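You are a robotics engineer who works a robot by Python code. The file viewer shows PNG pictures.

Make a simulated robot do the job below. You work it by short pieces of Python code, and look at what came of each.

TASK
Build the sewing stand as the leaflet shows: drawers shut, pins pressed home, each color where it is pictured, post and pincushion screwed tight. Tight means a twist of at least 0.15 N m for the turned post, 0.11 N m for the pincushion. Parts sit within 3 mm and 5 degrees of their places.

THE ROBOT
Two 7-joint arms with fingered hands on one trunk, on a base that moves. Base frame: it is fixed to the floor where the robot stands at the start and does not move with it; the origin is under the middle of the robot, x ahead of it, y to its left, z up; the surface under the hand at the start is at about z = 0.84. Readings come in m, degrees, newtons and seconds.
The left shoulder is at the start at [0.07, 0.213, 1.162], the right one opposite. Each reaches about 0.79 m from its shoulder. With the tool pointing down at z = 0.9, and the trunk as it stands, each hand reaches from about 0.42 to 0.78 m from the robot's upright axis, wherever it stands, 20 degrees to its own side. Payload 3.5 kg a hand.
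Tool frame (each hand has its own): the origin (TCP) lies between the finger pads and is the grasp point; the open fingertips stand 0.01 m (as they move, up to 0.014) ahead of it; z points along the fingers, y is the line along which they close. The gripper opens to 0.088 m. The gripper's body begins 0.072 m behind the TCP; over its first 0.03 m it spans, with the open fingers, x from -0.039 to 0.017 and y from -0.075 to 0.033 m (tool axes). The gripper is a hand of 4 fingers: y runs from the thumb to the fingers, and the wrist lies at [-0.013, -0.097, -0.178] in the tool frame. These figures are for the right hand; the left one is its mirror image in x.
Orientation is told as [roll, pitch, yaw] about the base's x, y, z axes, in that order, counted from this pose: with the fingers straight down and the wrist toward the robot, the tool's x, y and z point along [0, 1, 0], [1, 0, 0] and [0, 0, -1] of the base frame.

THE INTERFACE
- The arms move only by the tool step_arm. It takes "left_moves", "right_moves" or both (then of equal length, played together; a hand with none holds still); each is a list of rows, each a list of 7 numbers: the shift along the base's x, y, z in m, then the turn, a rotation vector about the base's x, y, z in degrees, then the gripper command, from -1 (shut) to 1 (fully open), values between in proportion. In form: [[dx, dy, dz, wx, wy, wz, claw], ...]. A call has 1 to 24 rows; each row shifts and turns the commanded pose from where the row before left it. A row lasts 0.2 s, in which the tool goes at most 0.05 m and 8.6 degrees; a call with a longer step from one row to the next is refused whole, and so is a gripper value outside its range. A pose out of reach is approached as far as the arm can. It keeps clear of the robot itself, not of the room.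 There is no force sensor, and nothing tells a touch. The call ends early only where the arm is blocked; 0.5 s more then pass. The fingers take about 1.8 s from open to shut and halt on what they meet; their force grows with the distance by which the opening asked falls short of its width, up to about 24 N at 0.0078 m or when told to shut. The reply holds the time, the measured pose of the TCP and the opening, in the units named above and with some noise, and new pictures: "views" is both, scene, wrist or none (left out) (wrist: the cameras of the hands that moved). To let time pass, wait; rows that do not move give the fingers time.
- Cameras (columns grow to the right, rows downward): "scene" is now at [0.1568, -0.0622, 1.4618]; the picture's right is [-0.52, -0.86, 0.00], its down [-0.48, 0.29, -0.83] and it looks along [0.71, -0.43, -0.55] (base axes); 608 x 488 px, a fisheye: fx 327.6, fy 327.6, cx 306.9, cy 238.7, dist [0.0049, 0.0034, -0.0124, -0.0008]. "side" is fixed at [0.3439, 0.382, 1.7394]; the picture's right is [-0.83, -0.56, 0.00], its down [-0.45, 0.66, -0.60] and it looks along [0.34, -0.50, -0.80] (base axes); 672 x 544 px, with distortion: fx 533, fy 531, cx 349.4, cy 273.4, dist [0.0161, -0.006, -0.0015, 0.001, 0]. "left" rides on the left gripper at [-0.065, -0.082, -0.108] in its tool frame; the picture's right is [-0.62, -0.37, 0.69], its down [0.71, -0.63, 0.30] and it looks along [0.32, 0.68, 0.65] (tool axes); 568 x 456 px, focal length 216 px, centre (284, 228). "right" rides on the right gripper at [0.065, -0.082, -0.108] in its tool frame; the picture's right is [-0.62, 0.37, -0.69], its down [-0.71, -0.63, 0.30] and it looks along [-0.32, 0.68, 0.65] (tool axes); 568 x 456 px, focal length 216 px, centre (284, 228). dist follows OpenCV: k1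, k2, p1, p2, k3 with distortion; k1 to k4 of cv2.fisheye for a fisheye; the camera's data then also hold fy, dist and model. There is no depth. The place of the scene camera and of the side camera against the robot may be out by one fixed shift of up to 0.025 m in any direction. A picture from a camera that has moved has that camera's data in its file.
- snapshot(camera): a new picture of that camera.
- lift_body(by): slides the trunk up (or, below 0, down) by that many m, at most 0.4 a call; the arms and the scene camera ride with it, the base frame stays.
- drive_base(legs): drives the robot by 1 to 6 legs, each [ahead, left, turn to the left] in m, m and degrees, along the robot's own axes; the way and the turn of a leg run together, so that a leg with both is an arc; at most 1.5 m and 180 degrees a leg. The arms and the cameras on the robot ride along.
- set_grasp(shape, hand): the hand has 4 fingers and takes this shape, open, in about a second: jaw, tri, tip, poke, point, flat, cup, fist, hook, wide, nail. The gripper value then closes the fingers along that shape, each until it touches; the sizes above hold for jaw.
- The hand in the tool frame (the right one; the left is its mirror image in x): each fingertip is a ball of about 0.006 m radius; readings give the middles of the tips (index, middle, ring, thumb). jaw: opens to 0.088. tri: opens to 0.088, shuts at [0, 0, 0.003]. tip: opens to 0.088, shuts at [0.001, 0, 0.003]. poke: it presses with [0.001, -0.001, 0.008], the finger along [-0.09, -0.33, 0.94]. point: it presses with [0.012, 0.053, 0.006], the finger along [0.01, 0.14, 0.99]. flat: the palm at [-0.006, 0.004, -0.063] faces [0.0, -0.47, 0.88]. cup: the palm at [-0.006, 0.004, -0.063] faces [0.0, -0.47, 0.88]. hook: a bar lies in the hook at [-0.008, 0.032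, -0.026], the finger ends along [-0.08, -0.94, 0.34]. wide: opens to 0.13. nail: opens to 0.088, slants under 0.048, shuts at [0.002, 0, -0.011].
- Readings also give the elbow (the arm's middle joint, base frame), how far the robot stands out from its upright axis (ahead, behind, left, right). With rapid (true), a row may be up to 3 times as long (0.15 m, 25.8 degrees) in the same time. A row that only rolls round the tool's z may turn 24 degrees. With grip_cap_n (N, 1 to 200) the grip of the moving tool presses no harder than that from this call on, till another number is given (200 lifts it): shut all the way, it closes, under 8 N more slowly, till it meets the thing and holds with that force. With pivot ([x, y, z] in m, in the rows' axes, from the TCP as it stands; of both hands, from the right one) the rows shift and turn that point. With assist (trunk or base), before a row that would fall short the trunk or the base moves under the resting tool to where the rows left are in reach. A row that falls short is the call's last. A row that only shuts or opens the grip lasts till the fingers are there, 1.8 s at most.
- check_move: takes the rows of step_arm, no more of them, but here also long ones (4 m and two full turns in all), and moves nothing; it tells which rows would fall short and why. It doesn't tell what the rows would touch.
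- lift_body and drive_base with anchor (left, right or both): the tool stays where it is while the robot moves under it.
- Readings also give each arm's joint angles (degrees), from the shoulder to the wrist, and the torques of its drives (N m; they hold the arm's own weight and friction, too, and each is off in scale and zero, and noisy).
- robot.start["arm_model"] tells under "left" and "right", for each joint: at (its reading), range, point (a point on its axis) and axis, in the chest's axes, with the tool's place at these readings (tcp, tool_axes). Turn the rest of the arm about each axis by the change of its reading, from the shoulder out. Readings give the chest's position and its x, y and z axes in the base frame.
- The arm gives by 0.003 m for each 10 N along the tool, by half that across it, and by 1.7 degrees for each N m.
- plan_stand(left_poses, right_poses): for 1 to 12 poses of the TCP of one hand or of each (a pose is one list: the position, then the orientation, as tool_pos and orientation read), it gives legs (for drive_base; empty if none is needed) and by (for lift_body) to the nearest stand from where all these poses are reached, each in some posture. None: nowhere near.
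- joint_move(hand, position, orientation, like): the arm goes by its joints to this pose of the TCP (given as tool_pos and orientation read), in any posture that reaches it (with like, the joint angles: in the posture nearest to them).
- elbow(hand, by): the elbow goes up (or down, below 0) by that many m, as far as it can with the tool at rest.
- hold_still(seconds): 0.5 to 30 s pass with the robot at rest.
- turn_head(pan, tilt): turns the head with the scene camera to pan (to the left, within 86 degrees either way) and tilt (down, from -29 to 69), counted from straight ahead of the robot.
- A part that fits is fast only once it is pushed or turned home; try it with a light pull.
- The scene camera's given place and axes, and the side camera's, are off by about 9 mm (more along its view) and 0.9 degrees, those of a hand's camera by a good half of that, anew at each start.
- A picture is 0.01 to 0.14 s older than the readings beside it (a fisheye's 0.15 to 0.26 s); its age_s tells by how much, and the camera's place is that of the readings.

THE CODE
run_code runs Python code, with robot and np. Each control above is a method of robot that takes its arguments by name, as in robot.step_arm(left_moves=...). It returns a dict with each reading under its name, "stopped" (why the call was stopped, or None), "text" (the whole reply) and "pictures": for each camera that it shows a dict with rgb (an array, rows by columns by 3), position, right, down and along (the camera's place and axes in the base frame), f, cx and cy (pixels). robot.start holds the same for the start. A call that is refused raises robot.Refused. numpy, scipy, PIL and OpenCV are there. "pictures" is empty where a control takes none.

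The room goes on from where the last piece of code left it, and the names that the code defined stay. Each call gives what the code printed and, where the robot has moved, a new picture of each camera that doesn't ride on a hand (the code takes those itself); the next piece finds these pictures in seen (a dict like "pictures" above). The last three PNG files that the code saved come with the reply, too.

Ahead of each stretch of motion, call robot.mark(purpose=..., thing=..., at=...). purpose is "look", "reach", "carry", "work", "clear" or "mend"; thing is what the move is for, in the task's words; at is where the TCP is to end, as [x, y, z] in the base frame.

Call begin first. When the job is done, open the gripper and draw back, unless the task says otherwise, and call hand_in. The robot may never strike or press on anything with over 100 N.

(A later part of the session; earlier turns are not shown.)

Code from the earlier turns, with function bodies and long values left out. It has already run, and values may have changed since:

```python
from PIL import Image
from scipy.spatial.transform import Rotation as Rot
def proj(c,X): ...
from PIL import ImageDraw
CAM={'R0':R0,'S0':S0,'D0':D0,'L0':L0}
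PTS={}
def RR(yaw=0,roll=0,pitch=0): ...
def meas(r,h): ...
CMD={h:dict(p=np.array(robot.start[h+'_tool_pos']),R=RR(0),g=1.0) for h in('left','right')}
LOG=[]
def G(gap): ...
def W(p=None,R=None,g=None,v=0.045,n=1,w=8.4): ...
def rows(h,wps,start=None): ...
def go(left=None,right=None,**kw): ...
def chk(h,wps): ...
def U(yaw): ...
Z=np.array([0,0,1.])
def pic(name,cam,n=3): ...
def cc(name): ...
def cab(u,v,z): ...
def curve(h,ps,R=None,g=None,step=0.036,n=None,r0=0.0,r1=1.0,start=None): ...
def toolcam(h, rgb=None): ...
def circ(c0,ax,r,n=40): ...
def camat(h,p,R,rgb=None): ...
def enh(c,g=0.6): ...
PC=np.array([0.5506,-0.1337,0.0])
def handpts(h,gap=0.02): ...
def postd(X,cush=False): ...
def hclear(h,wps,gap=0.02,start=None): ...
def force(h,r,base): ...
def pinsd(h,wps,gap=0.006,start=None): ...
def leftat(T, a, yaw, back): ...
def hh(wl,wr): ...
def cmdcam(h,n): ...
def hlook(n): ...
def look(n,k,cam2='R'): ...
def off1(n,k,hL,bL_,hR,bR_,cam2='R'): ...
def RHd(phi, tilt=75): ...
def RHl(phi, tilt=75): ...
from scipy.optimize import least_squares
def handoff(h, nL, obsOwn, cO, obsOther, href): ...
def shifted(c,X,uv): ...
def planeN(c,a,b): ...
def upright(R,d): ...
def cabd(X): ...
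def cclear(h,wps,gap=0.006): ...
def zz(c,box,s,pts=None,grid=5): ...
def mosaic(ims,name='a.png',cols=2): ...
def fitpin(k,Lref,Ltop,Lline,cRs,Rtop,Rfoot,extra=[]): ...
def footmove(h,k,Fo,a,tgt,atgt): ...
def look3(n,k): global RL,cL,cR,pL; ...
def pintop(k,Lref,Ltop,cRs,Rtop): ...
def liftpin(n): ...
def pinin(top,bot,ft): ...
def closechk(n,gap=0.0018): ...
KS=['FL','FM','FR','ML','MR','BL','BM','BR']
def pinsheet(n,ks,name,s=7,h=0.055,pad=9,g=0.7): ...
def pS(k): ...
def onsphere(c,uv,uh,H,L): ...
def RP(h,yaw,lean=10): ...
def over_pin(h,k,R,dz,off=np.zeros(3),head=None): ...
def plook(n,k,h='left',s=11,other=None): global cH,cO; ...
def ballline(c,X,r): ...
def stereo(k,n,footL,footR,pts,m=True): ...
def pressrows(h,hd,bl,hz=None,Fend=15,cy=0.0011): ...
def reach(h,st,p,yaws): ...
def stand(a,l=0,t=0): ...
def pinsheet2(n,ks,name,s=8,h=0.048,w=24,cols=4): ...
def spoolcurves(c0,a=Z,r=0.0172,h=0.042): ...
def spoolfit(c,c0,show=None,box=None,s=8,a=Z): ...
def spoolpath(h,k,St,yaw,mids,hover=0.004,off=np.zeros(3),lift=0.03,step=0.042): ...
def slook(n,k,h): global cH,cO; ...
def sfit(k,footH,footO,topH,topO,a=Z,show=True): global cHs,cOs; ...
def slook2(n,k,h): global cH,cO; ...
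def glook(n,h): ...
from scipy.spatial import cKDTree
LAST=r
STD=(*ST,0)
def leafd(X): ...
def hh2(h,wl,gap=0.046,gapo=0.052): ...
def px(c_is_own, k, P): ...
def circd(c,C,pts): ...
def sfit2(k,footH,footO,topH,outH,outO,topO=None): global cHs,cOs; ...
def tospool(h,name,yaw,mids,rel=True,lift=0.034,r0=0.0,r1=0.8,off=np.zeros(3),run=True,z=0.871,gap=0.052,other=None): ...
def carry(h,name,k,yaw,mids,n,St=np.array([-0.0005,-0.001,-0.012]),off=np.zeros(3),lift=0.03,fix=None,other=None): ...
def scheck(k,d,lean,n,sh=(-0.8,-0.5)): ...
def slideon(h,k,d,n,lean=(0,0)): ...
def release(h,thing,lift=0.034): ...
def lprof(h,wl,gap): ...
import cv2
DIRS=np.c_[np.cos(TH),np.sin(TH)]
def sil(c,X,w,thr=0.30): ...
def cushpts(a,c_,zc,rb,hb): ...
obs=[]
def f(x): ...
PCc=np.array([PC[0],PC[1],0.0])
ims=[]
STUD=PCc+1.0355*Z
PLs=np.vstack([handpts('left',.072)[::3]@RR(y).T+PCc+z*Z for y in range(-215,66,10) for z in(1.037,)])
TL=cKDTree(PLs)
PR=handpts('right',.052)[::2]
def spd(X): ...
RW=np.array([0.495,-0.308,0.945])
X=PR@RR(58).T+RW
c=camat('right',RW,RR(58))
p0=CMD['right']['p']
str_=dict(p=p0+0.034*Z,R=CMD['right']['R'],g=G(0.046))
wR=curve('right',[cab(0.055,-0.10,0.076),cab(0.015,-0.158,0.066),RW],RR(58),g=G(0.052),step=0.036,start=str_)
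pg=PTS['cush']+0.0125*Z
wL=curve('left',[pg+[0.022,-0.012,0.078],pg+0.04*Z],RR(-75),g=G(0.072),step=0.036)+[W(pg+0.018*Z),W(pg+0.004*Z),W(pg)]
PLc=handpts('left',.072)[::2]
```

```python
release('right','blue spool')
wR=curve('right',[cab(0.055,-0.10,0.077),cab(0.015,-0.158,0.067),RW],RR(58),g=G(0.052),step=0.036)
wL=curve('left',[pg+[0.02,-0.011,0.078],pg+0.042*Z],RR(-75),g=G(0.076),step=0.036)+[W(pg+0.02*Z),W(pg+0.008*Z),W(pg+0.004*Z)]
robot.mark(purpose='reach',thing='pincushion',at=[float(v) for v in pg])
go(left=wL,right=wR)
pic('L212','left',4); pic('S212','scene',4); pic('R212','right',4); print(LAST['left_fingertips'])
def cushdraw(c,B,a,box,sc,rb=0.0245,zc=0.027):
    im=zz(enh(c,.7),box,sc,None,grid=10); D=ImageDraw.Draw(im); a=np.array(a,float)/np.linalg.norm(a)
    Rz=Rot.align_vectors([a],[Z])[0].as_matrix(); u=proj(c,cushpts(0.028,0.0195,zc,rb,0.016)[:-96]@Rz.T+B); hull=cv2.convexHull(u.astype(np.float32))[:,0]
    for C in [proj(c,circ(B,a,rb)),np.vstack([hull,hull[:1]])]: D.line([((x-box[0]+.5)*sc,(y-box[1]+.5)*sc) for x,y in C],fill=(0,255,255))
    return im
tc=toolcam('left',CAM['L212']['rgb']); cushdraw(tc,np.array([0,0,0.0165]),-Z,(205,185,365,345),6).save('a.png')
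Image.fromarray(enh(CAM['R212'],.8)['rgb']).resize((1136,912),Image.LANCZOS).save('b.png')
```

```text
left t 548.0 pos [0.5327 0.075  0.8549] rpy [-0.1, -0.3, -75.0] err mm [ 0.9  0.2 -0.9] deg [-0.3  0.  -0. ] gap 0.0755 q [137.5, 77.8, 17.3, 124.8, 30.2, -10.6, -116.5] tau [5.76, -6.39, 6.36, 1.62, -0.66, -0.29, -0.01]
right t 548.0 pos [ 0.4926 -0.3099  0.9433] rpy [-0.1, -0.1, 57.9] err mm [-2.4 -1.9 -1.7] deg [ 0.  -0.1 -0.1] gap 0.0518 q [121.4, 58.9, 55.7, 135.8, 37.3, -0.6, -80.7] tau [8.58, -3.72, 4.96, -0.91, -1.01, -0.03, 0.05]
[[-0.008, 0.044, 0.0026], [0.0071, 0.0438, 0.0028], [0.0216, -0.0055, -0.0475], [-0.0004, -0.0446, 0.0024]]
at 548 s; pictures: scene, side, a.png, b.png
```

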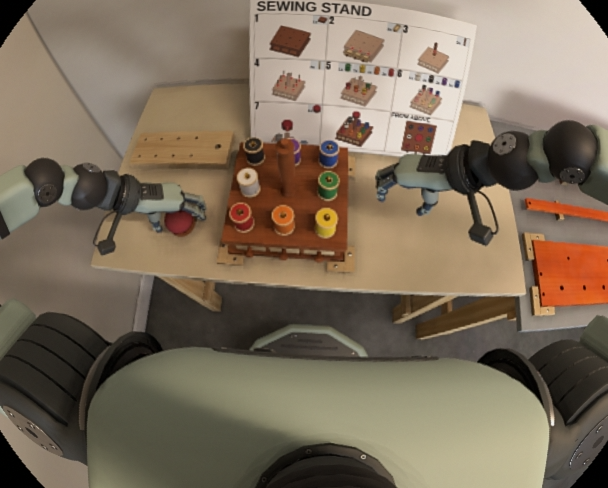

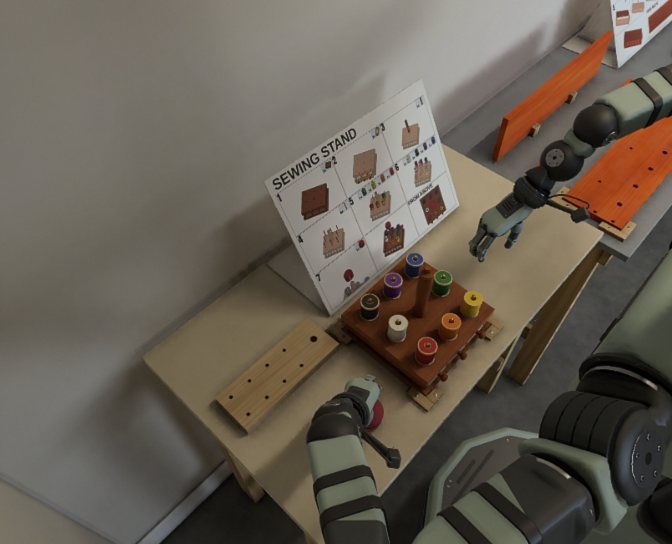

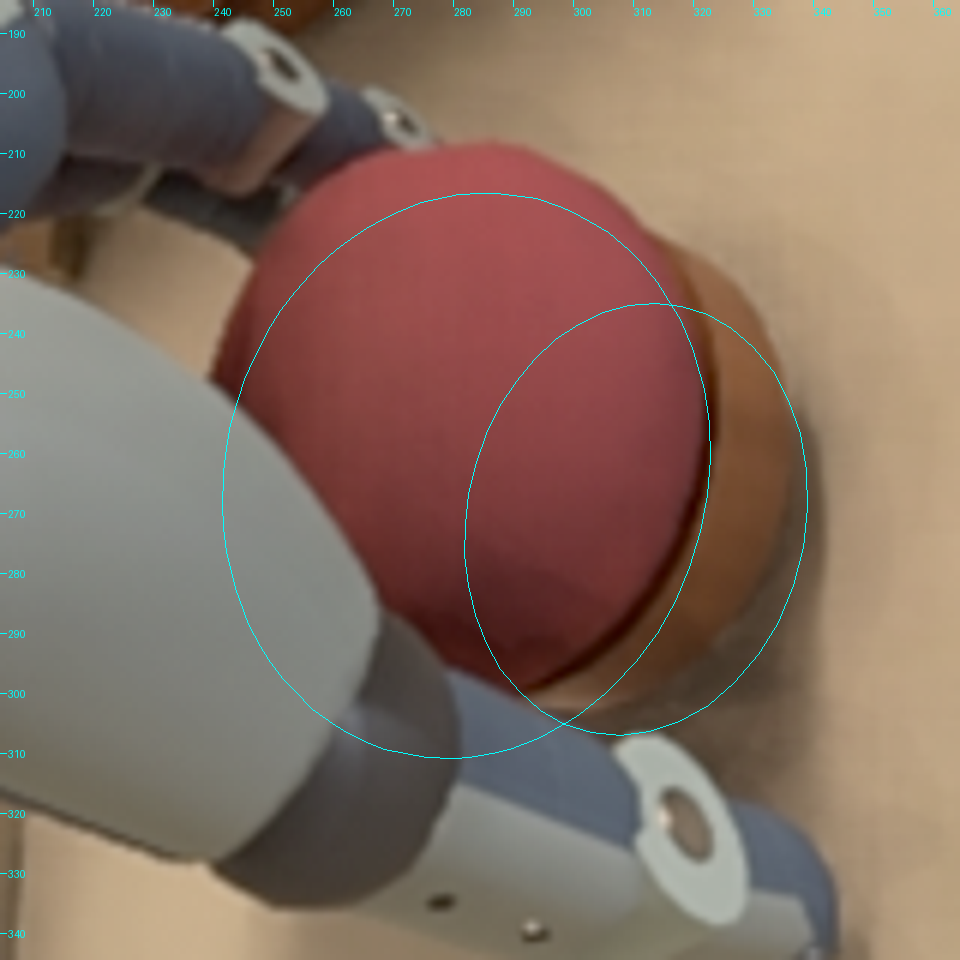

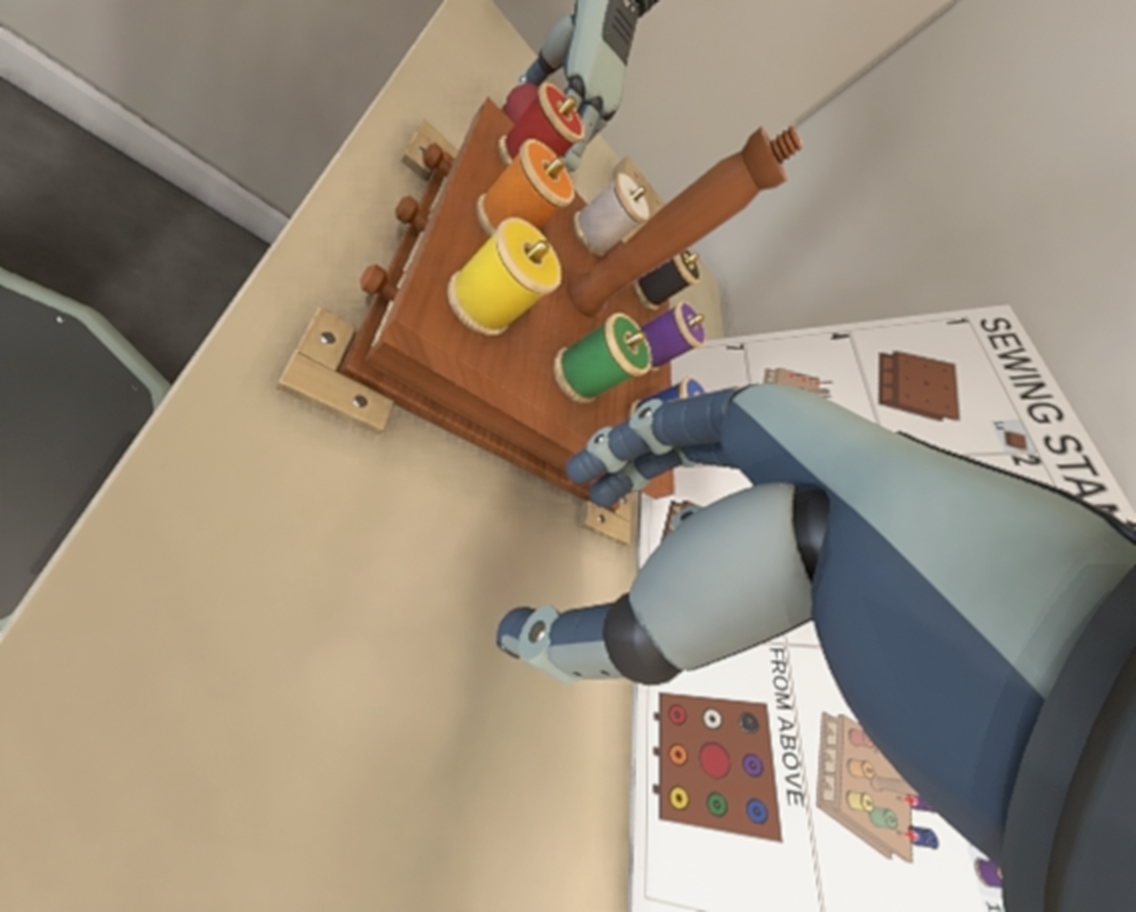

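```python
def hulld(u,pts):
    hull=cv2.convexHull(u.astype(np.float32))[:,0].astype(float); a=hull; b=np.roll(hull,-1,0); n=np.c_[(b-a)[:,1],-(b-a)[:,0]]; n/=np.linalg.norm(n,axis=1)[:,None]+1e-12
    n*=np.sign(((a-hull.mean(0))*n).sum(1))[:,None]
    th=np.radians(np.arange(0,360,2.)); Dn=np.c_[np.cos(th),np.sin(th)]; s=(u@Dn.T).max(0)
    return (np.asarray(pts)@Dn.T-s).max(1)
zp=lambda P,box,sc: (np.array(P,float)/sc-0.5+np.array(box[:2]))
box=(205,185,365,345)
pb=zp([(215,375),(250,265),(300,195),(380,148),(490,141),(580,170),(640,225)],box,6); pc_=zp([(700,255),(760,320),(793,400),(795,500),(765,585),(715,655),(640,700),(570,708)],box,6); pj=zp([(690,290),(716,400),(700,520),(650,610),(560,680)],box,6)
def f(x):
    B=x[:3]*1e-3; M=cushpts(x[3]*1e-3,x[4]*1e-3,x[5]*1e-3,x[6]*1e-3,0.016)*[1,1,-1]+B
    return np.r_[hulld(proj(tc,M[:-96]),pb),hulld(proj(tc,M[-96:-48]),pc_),(x[2]-16)/1,(x[3]-28)/0.5,(x[4]-19.5)/1,(x[5]-27)/1.5,(x[6]-24.5)/1]
s=least_squares(f,[-3,4,16,28,19.5,27,24.5]); print(np.round(s.x,1),np.round(s.fun,1))
Bt=s.x[:3]*1e-3; print('base offset',np.round(CMD['left']['R']@Bt*1000,1))
im=cushdraw(tc,Bt,-Z,box,5,rb=s.x[6]*1e-3,zc=s.x[5]*1e-3); im.save('a.png')
c=cc('S212'); p,R=meas(LAST,'left'); m=proj(c,p)[0].astype(int); bx=(m[0]-32,m[1]-32,m[0]+32,m[1]+32); im=cushdraw(c,p+R@Bt,Z,bx,10); D=ImageDraw.Draw(im)
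for u in proj(c,np.array(LAST['left_fingertips'])@R.T+p): x,y=(u-bx[:2]+.5)*10; D.ellipse([x-25,y-25,x+25,y+25],outline=(0,255,0))
im.save('b.png')
```

```text
[-1.8  4.9 14.8 28.7 19.7 27.9 26.3] [-1.7  0.2  1.5  1.1 -0.3  0.3  0.6  0.7 -1.  -0.7 -0.1 -0.1  0.4  0.6  1.3 -1.2  1.3  0.2  0.6  1.8]
base offset [ -0.4  -5.2 -14.8]
at 548 s; pictures: a.png, b.png
```

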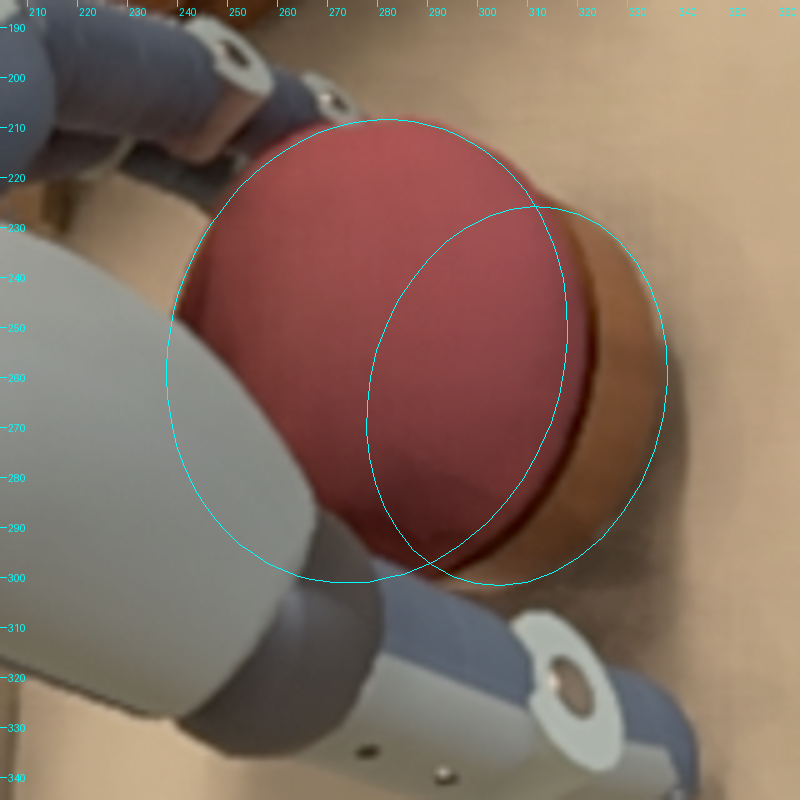

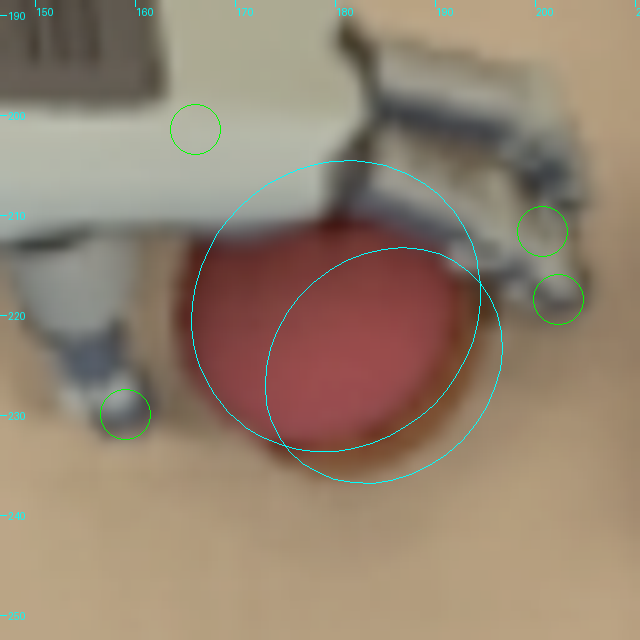

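```python
cS=cc('S212'); pS=zp([(174,320),(185,255),(195,385),(240,435),(300,459)],bx,10); pSc=zp([(350,472),(420,452),(470,400),(487,340)],bx,10)
p,R=meas(LAST,'left'); p=0.5*(p+CMD['left']['p']); R=CMD['left']['R']; ftS=zp([(125,413),(560,300)],bx,10); ftT=np.array([[0,-0.0444,0.0025],[-0.0075,0.044,0.0028]])
def f(x):
    B=np.array([x[0]*1e-3,x[1]*1e-3,0.8393]); M=cushpts(x[2]*1e-3,x[3]*1e-3,x[4]*1e-3,x[5]*1e-3,0.014)+B; dh=x[6:9]*1e-3; shS=x[9:11]; e=[]
    cL_=camat('left',p+dh,R); e+=[hulld(proj(cL_,M[:-96]),pb)/1.0,hulld(proj(cL_,M[-96:-48]),pc_)/1.0,x[6:9]/1.3]
    e+=[hulld(proj(cS,M[:-96])+shS,pS)/0.4,hulld(proj(cS,M[-96:-48])+shS,pSc)/0.4,(proj(cS,ftT@R.T+p+dh)+shS-ftS).ravel()/0.5,shS/0.7]
    for i,(nm,c,s_) in enumerate(obs):
        sh=x[11+2*i:13+2*i]; e.append((((proj(c,M)+sh)@DIRS.T).max(0)-s_)/2.5); e.append(sh/(0.7 if nm[0]=='S' else 2 if nm!='L202' else 6))
    return np.concatenate(e)
s=least_squares(f,np.r_[530,72.5,28,20,27,25,np.zeros(5+2*len(obs))]); x=s.x; print(np.round(x[:11],1)); print(np.round(s.fun[:33],1)); print([(o[0],np.round(v,1).tolist()) for o,v in zip(obs,x[11:].reshape(-1,2))])
Bw=np.array([x[0]*1e-3,x[1]*1e-3,0.8393]); rel_=Bw-(p+x[6:9]*1e-3); print('base',np.round(rel_*1000,1),'tool',np.round(R.T@rel_*1000,1))
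Image.fromarray(enh(CAM['L212'],.8)['rgb']).resize((1136,912),Image.LANCZOS).save('a.png')
```

```text
[533.2  75.3  28.2  20.9  25.8  24.9   3.5   3.2  -4.6   0.6  -0.2]
[-1.8  0.4  2.   1.8  0.3  0.1 -0.4  2.3  0.3  0.2  0.5  0.2  0.6  0.7  1.5  2.7  2.5 -3.5 -0.2  0.3 -1.  -0.1  1.5 -2.5 -1.3 -0.2  0.7  0.5 -1.6
 -0.7 -1.6  0.9 -0.3]
[('L165', [-1.4, -0.1]), ('L153', [-0.8, -0.3]), ('L146', [-2.9, 1.6]), ('L154', [-1.4, 1.2]), ('L192', [1.2, 0.0]), ('L202', [0.4, -7.9]), ('R21', [0.2, -2.2]), ('S198', [0.2, -0.5]), ('S192', [0.1, -0.7]), ('L190', [1.0, -0.1]), ('L160', [-1.6, 0.9]), ('L151', [-2.3, 0.1]), ('S195', [0.1, -0.5]), ('L143', [-2.8, 1.6])]
base [ -2.5  -2.8 -11.5] tool [-3.2  2.  11.5]
at 548 s; pictures: a.png
```

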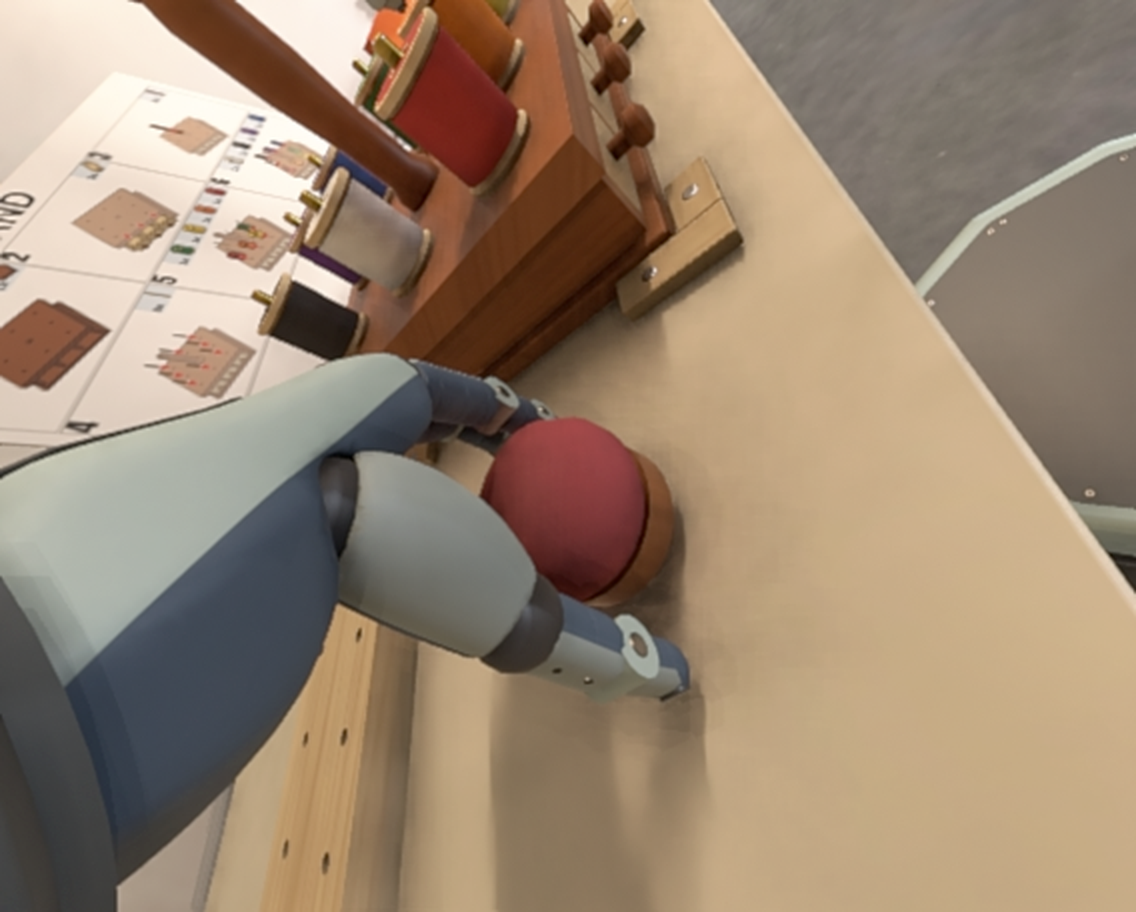

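```python
def f(x):
    B=np.array([x[0]*1e-3,x[1]*1e-3,0.8393+x[-1]*1e-3]); M=cushpts(x[2]*1e-3,x[3]*1e-3,x[4]*1e-3,x[5]*1e-3,0.012)+B; dh=x[6:9]*1e-3; shS=x[9:11]; e=[]
    cL_=camat('left',p+dh,R); e+=[hulld(proj(cL_,M[:-96]),pb)/1.0,hulld(proj(cL_,M[-96:-48]),pc_)/1.0,x[6:9]/1.3]
    e+=[hulld(proj(cS,M[:-96])+shS,pS)/0.4,hulld(proj(cS,M[-96:-48])+shS,pSc)/0.4,(proj(cS,ftT@R.T+p+dh)+shS-ftS).ravel()/0.5,shS/0.7]
    for i,(nm,c,s_) in enumerate(obs):
        sh=x[11+2*i:13+2*i]; e.append((((proj(c,M)+sh)@DIRS.T).max(0)-s_)/2.5); e.append(sh/(0.7 if nm[0]=='S' else 2 if nm!='L202' else 6))
    return np.concatenate(e)
s=least_squares(f,np.r_[530,72.5,28,20,27,25,np.zeros(5+2*len(obs)),2]); x=s.x; print(np.round(x[:11],1),'lift',round(x[-1],1),s.cost); print(np.round(s.fun[:33],1)); print([(o[0],np.round(v,1).tolist()) for o,v in zip(obs,x[11:-1].reshape(-1,2))])
Bw=np.array([x[0]*1e-3,x[1]*1e-3,0.8393+x[-1]*1e-3]); rel_=Bw-(p+x[6:9]*1e-3); print('base',np.round(rel_*1000,1),'tool',np.round(R.T@rel_*1000,1))
CX=x.copy()
zz(enh(CAM['L212'],.5),(270,205,360,345),7,None,grid=10).save('a.png')
# the leaflet's picture of the pincushion
zz(enh(cc('R210'),.9),(240,195,310,250),12,None,grid=10).save('b.png')
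zz(enh(cc('L193'),.9),(255,160,325,245),10,None,grid=10).save('c.png')
```

```text
[531.1  73.5  27.7  21.   23.   25.4   2.6   0.6  -0.8   0.5   0.1] lift 7.5 29.51404742120246
[-1.5  0.5  2.1  1.9  0.2  0.  -0.7  0.7 -0.3  0.6  1.2  1.1  1.2  0.7  0.4  2.   0.5 -0.7 -0.2  0.6 -1.2 -0.4  1.2 -2.6 -0.7  0.5  1.2  1.1 -1.7
  0.4 -2.   0.7  0.2]
[('L165', [0.6, -0.2]), ('L153', [1.0, -0.9]), ('L146', [-0.4, 0.2]), ('L154', [-0.5, 0.6]), ('L192', [0.8, 1.2]), ('L202', [1.2, -2.5]), ('R21', [-0.3, 0.1]), ('S198', [0.2, -0.4]), ('S192', [0.1, -0.4]), ('L190', [0.7, 1.1]), ('L160', [0.1, 0.6]), ('L151', [-0.7, -0.5]), ('S195', [0.1, -0.4]), ('L143', [-0.6, 0.2])]
base [-3.8 -2.1 -7.7] tool [-4.2  1.   7.7]
at 548 s; pictures: a.png, b.png, c.png
```

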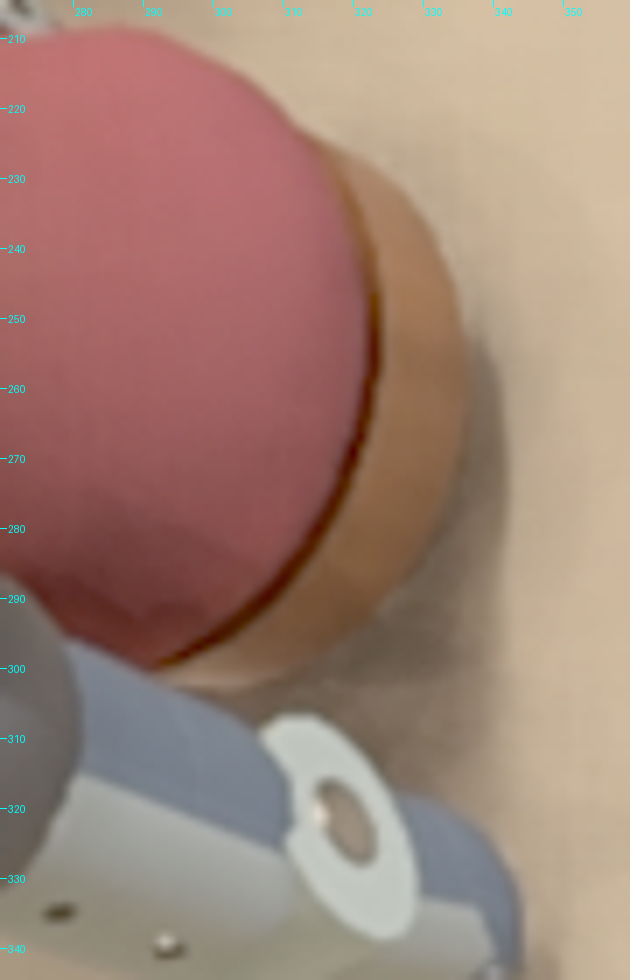

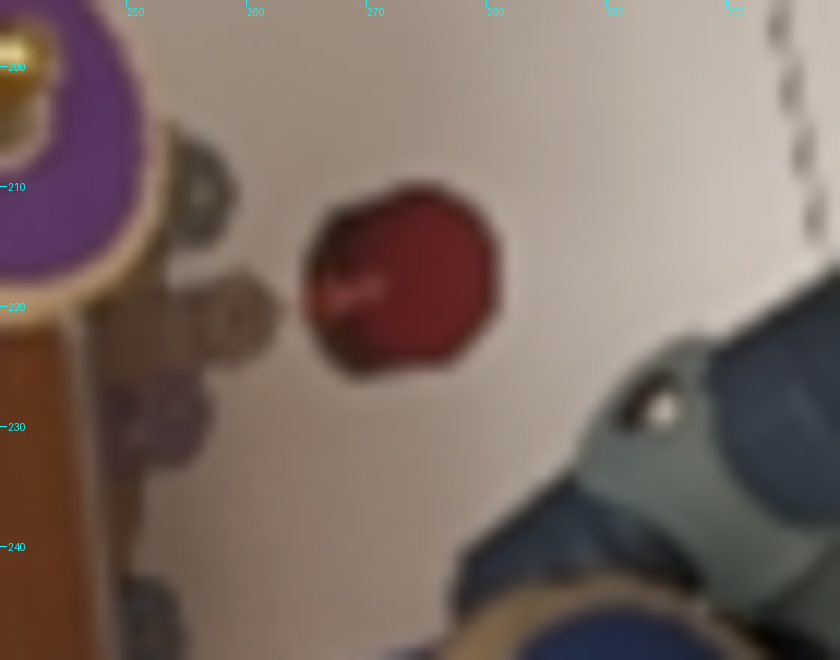

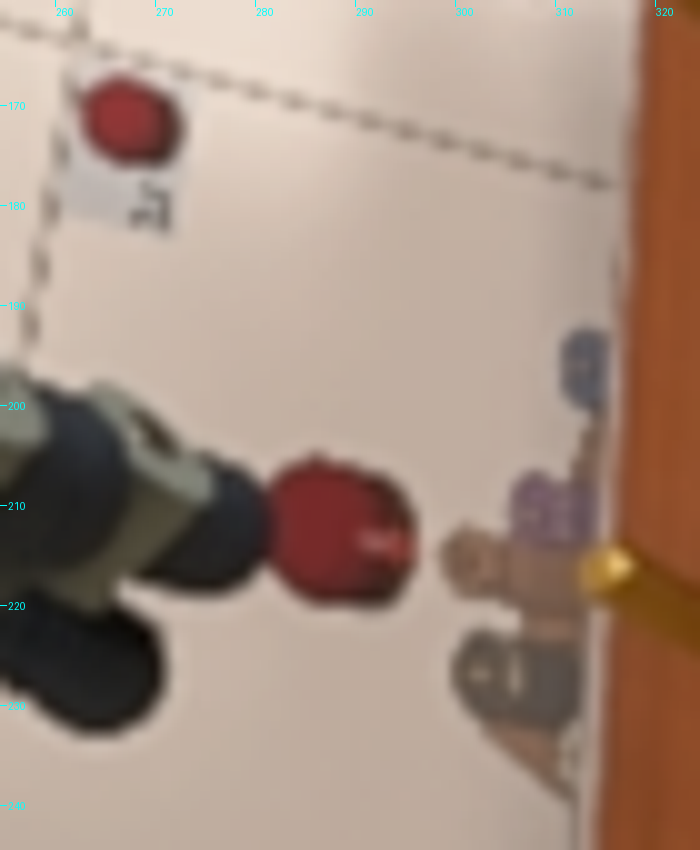

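```python
b0=np.array(LAST['left_joint torques'])
p1=CMD['left']['p']+[-0.0034,-0.0022,0.001]
robot.mark(purpose='carry',thing='pincushion',at=[float(v) for v in PCc+1.052*Z])
go(left=[W(p1),W(g=G(0.045))],grip_cap_n=7); print(LAST['left_fingertips']); force('left',LAST,b0)
pic('L213','left',4); pic('S213','scene',4)
def cushdraw(c,B,a,box,sc,foot=False):
    im=zz(enh(c,.7),box,sc,None,grid=10); D=ImageDraw.Draw(im); a=np.array(a,float)/np.linalg.norm(a)
    Rz=Rot.from_matrix(np.eye(3)) if a[2]>0.99999 else Rot.align_vectors([a],[Z])[0]; u=proj(c,cushpts(0.0279,0.021,0.023,0.0254,0.012)[:-96]@Rz.as_matrix().T+B); hull=cv2.convexHull(u.astype(np.float32))[:,0]
    for C in [proj(c,circ(B,a,0.0254)),np.vstack([hull,hull[:1]])]: D.line([((x-box[0]+.5)*sc,(y-box[1]+.5)*sc) for x,y in C],fill=(0,255,255))
    return im
tc=toolcam('left',CAM['L213']['rgb']); cushdraw(tc,np.array([0,0,0.009]),-Z,box,6).save('a.png')
c=cc('S213'); p,R=meas(LAST,'left'); im=cushdraw(c,p-0.009*Z,Z,bx,10); D=ImageDraw.Draw(im)
for u in proj(c,np.array(LAST['left_fingertips'])@R.T+p): x,y=(u-bx[:2]+.5)*10; D.ellipse([x-25,y-25,x+25,y+25],outline=(0,255,0))
im.save('b.png')
```

```text
left t 549.7 pos [0.5305 0.0735 0.8543] rpy [-0.1, -0.3, -75.0] err mm [ 2.1  0.9 -2.5] deg [-0.3  0.  -0. ] gap 0.0456 q [138.0, 78.2, 17.2, 125.6, 30.7, -10.1, -116.2] tau [6.07, -6.33, 6.66, 1.76, -0.86, -0.31, -0.08]
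[[-0.0068, 0.0289, 0.0032], [0.0084, 0.0282, 0.0029], [0.0202, -0.0057, -0.0492], [0.0004, -0.0296, 0.0028]]
F [ 0.6 -0.5  0.1] res [-0.2 -0.1 -0.1 -0.4 -0.1  0.4  1.6]
at 550 s; pictures: scene, side, a.png, b.png
```

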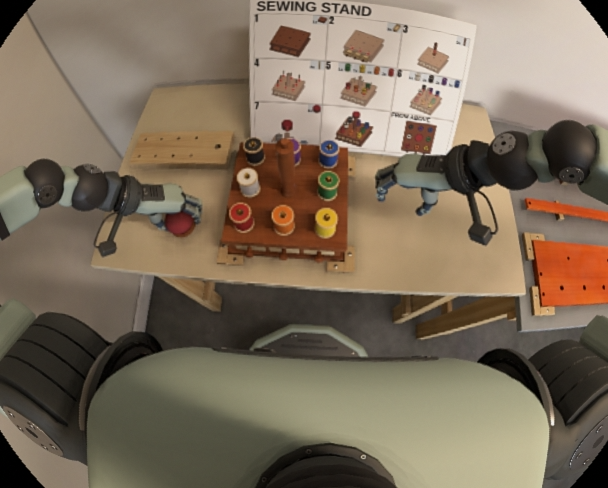

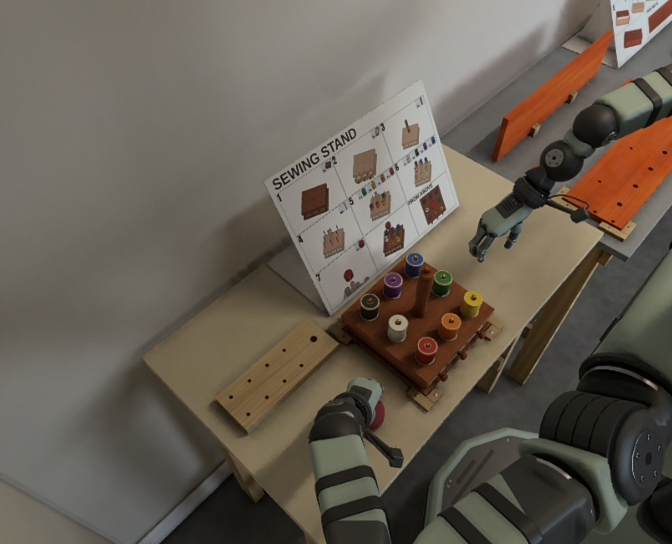

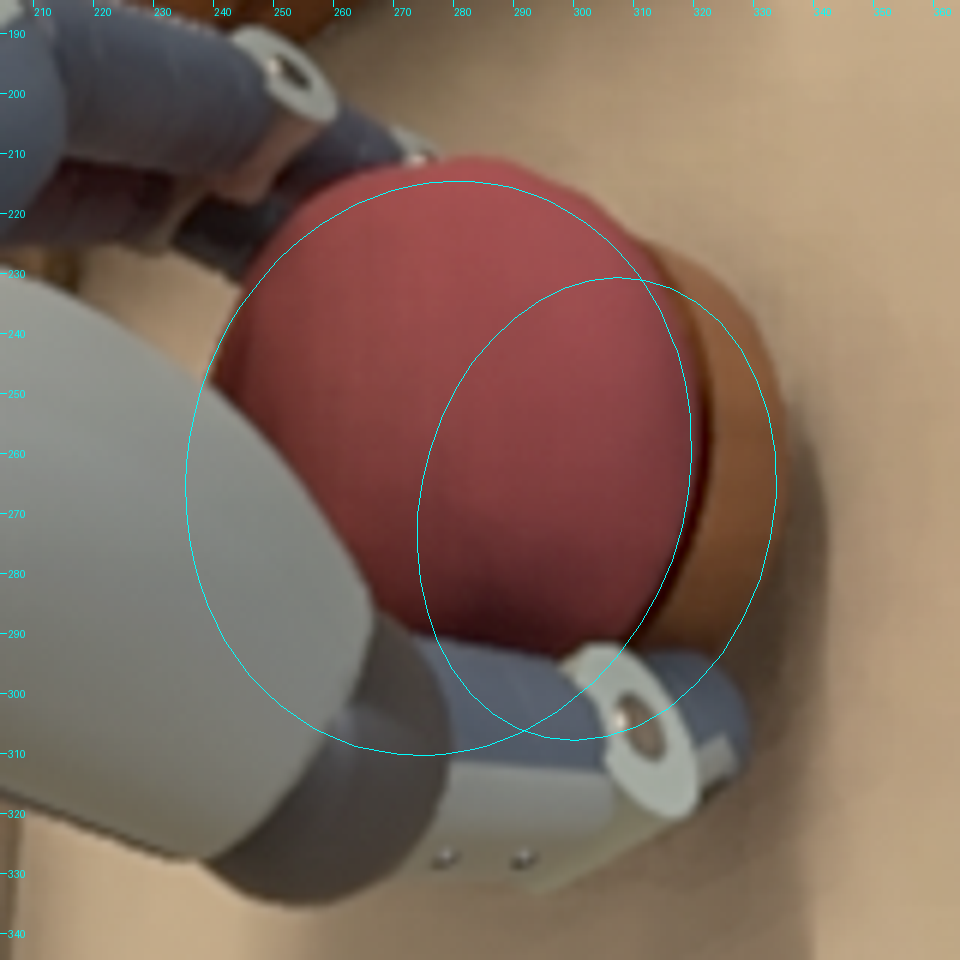

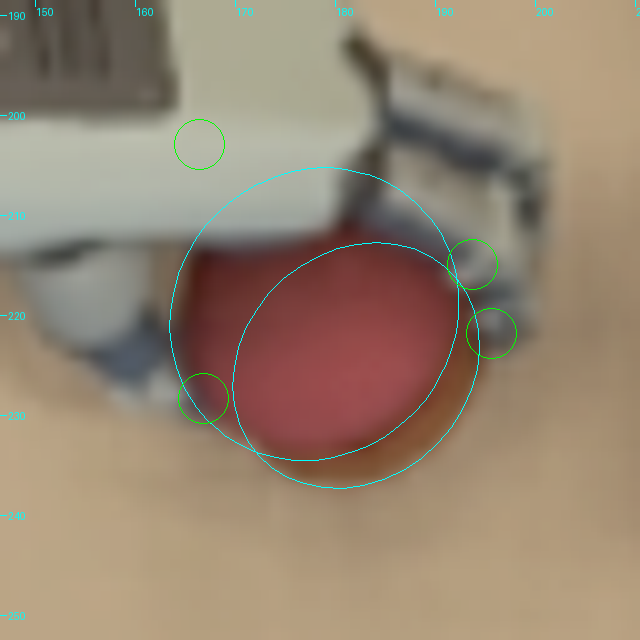

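```python
Ct=np.array([-0.0022,0.0008,0.0155])   # foot centre of the pincushion in the tool frame
Y0=58; ph_=STUD+0.006*Z-RR(Y0)@Ct
p0=CMD['left']['p'].copy(); first=[W(g=G(0.0415)),W(p0+0.008*Z),W(p0+0.028*Z)]
wl=first+curve('left',[np.array([0.565,0.062,0.96]),np.array([0.585,0.01,1.04]),np.array([0.572,-0.07,1.078]),ph_+0.012*Z],RR(Y0),step=0.04,r1=0.93,start=dict(p=first[-1]['p'],R=CMD['left']['R'],g=G(0.0415)))+[W(ph_+0.003*Z),W(ph_)]
print(len(wl)); rc=robot.check_move(left_moves=rows('left',wl)[:24]); print(rc['text'][:700]); hclear('left',wl,0.05); hh2('left',wl,0.05)
Rr=CMD['left']['R']; o=[]
for w in wl[1:]:
    Rr=Rr if w['R'] is None else w['R']; X=np.array([w['p']+0.028*U(t)-dz*Z for t in range(0,360,30) for dz in(0.0155,0.0)]+[w['p']-0.0155*Z]); o.append((round(postd(X).min()*1000),round(min(spd(X),spd(PLc@Rr.T+w['p']))*1000)))
print(o)
```

```text
22
every row is in reach
left fingertips at the last pose, as now bent (base frame): [[0.57, -0.113, 1.053], [0.557, -0.106, 1.053], [0.527, -0.128, 1.107], [0.533, -0.158, 1.053]]
post [138 138 138 135 135 136 139 143 146 128 114 107  95  73  56  40  31  29  27  22  13  10] leaflet min 163
hands [272 271 268 268 270 273 277 281 263 244 224 201 173 148 129 117 107 100  92  77  71  69]
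[(166, 54), (166, 54), (165, 59), (163, 58), (161, 64), (158, 75), (154, 84), (148, 81), (137, 79), (123, 81), (107, 85), (89, 92), (71, 102), (56, 111), (41, 113), (29, 113), (23, 112), (21, 109), (16, 106), (6, 97), (4, 95)]
at 550 s; pictures: scene, side
```

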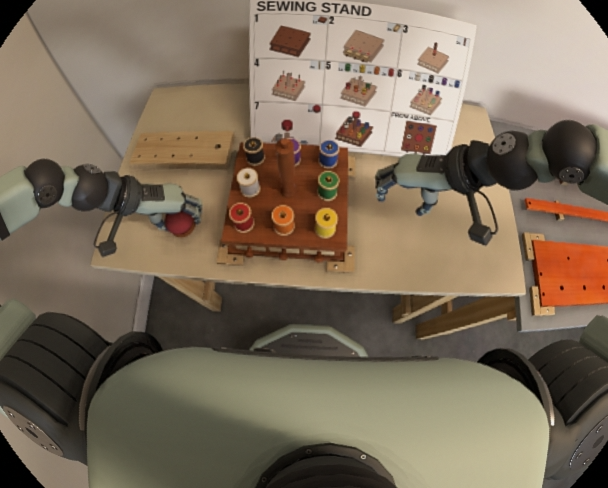

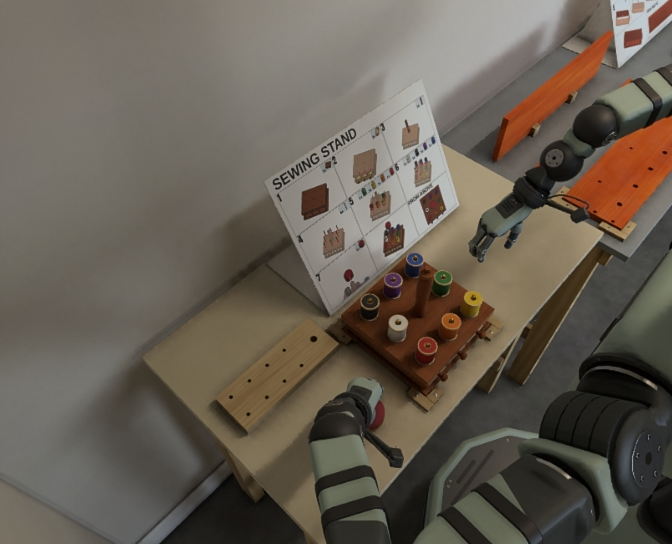

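```python
go(left=first,grip_cap_n=8); print(LAST['left_fingertips']); pic('L214','left',4); pic('S214','scene',3)
tc=toolcam('left',CAM['L214']['rgb']); cushdraw(tc,np.array([-0.0026,0.0008,0.009]),-Z,box,6).save('a.png')
```

```text
left t 550.8 pos [0.5284 0.0724 0.8864] rpy [-0.1, -0.3, -75.0] err mm [-0.  -0.2  1.6] deg [-0.3  0.  -0. ] gap 0.0395 q [146.7, 81.5, 17.4, 127.8, 38.8, -12.0, -113.7] tau [5.39, -7.55, 7.17, 1.01, -0.96, -0.38, -0.01]
[[-0.0071, 0.0273, 0.0034], [0.008, 0.0229, 0.0024], [0.021, -0.0039, -0.0542], [0.0003, -0.0261, 0.002]]
at 551 s; pictures: scene, side, a.png
```

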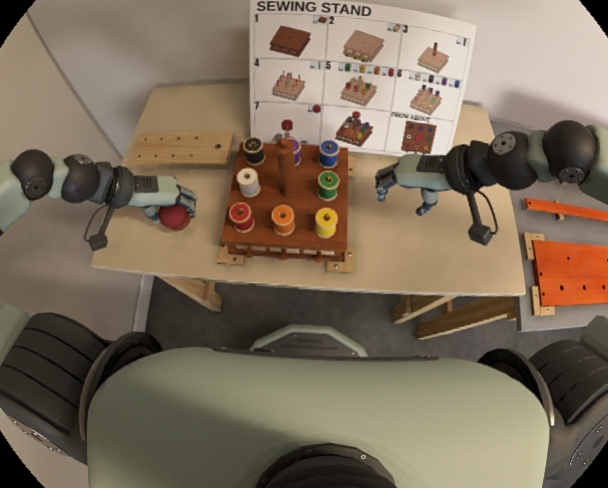

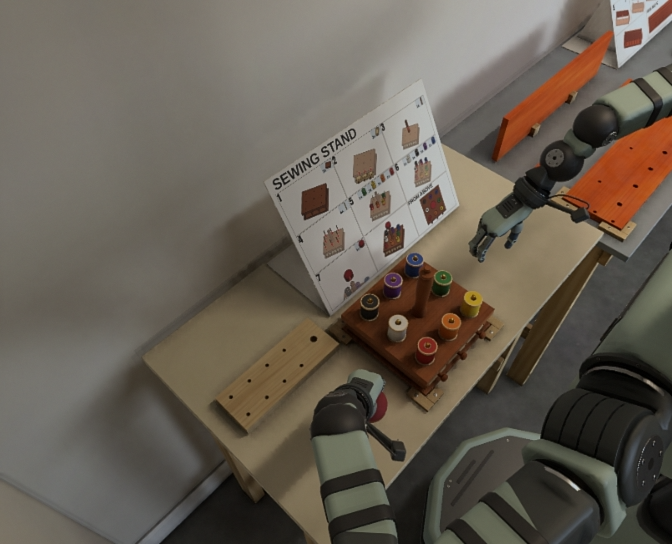

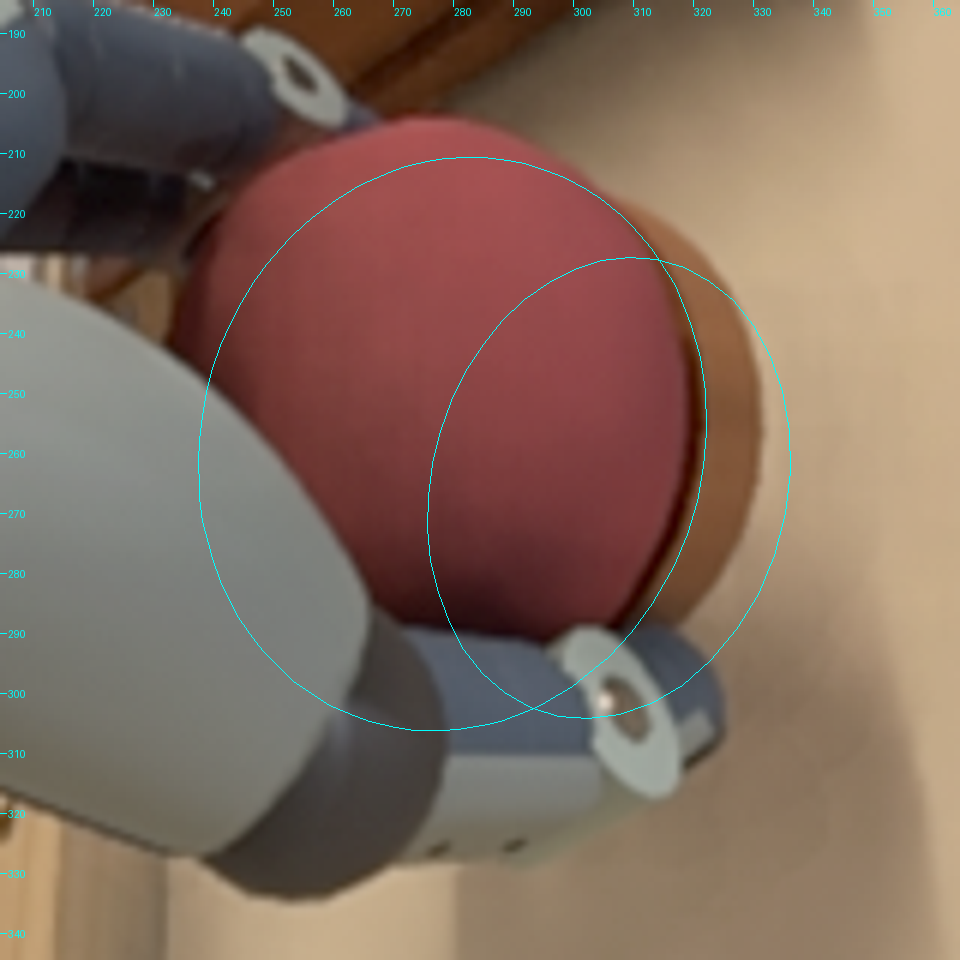

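```python
pic('R214','right',5); pic('D214','side',5); pic('S214','scene',6)
p,R=meas(LAST,'left'); p=0.5*(p+CMD['left']['p']); R=CMD['left']['R']; ims=[]; BX={}
for nm,w in(('R214',35),('S214',28),('D214',28)):
    c=cc(nm); m=proj(c,p+0.008*Z)[0].astype(int); BX[nm]=(m[0]-w,max(0,m[1]-w),m[0]+w,max(0,m[1]-w)+2*w); ims.append(zz(enh(c,.7),BX[nm],700/(2*w),None,grid=10))
print(BX); mosaic(ims,'a.png')
```

```text
{'R214': (np.int64(239), np.int64(12), np.int64(309), np.int64(82)), 'S214': (np.int64(145), np.int64(186), np.int64(201), np.int64(242)), 'D214': (np.int64(340), np.int64(378), np.int64(396), np.int64(434))}
at 551 s; pictures: a.png
```

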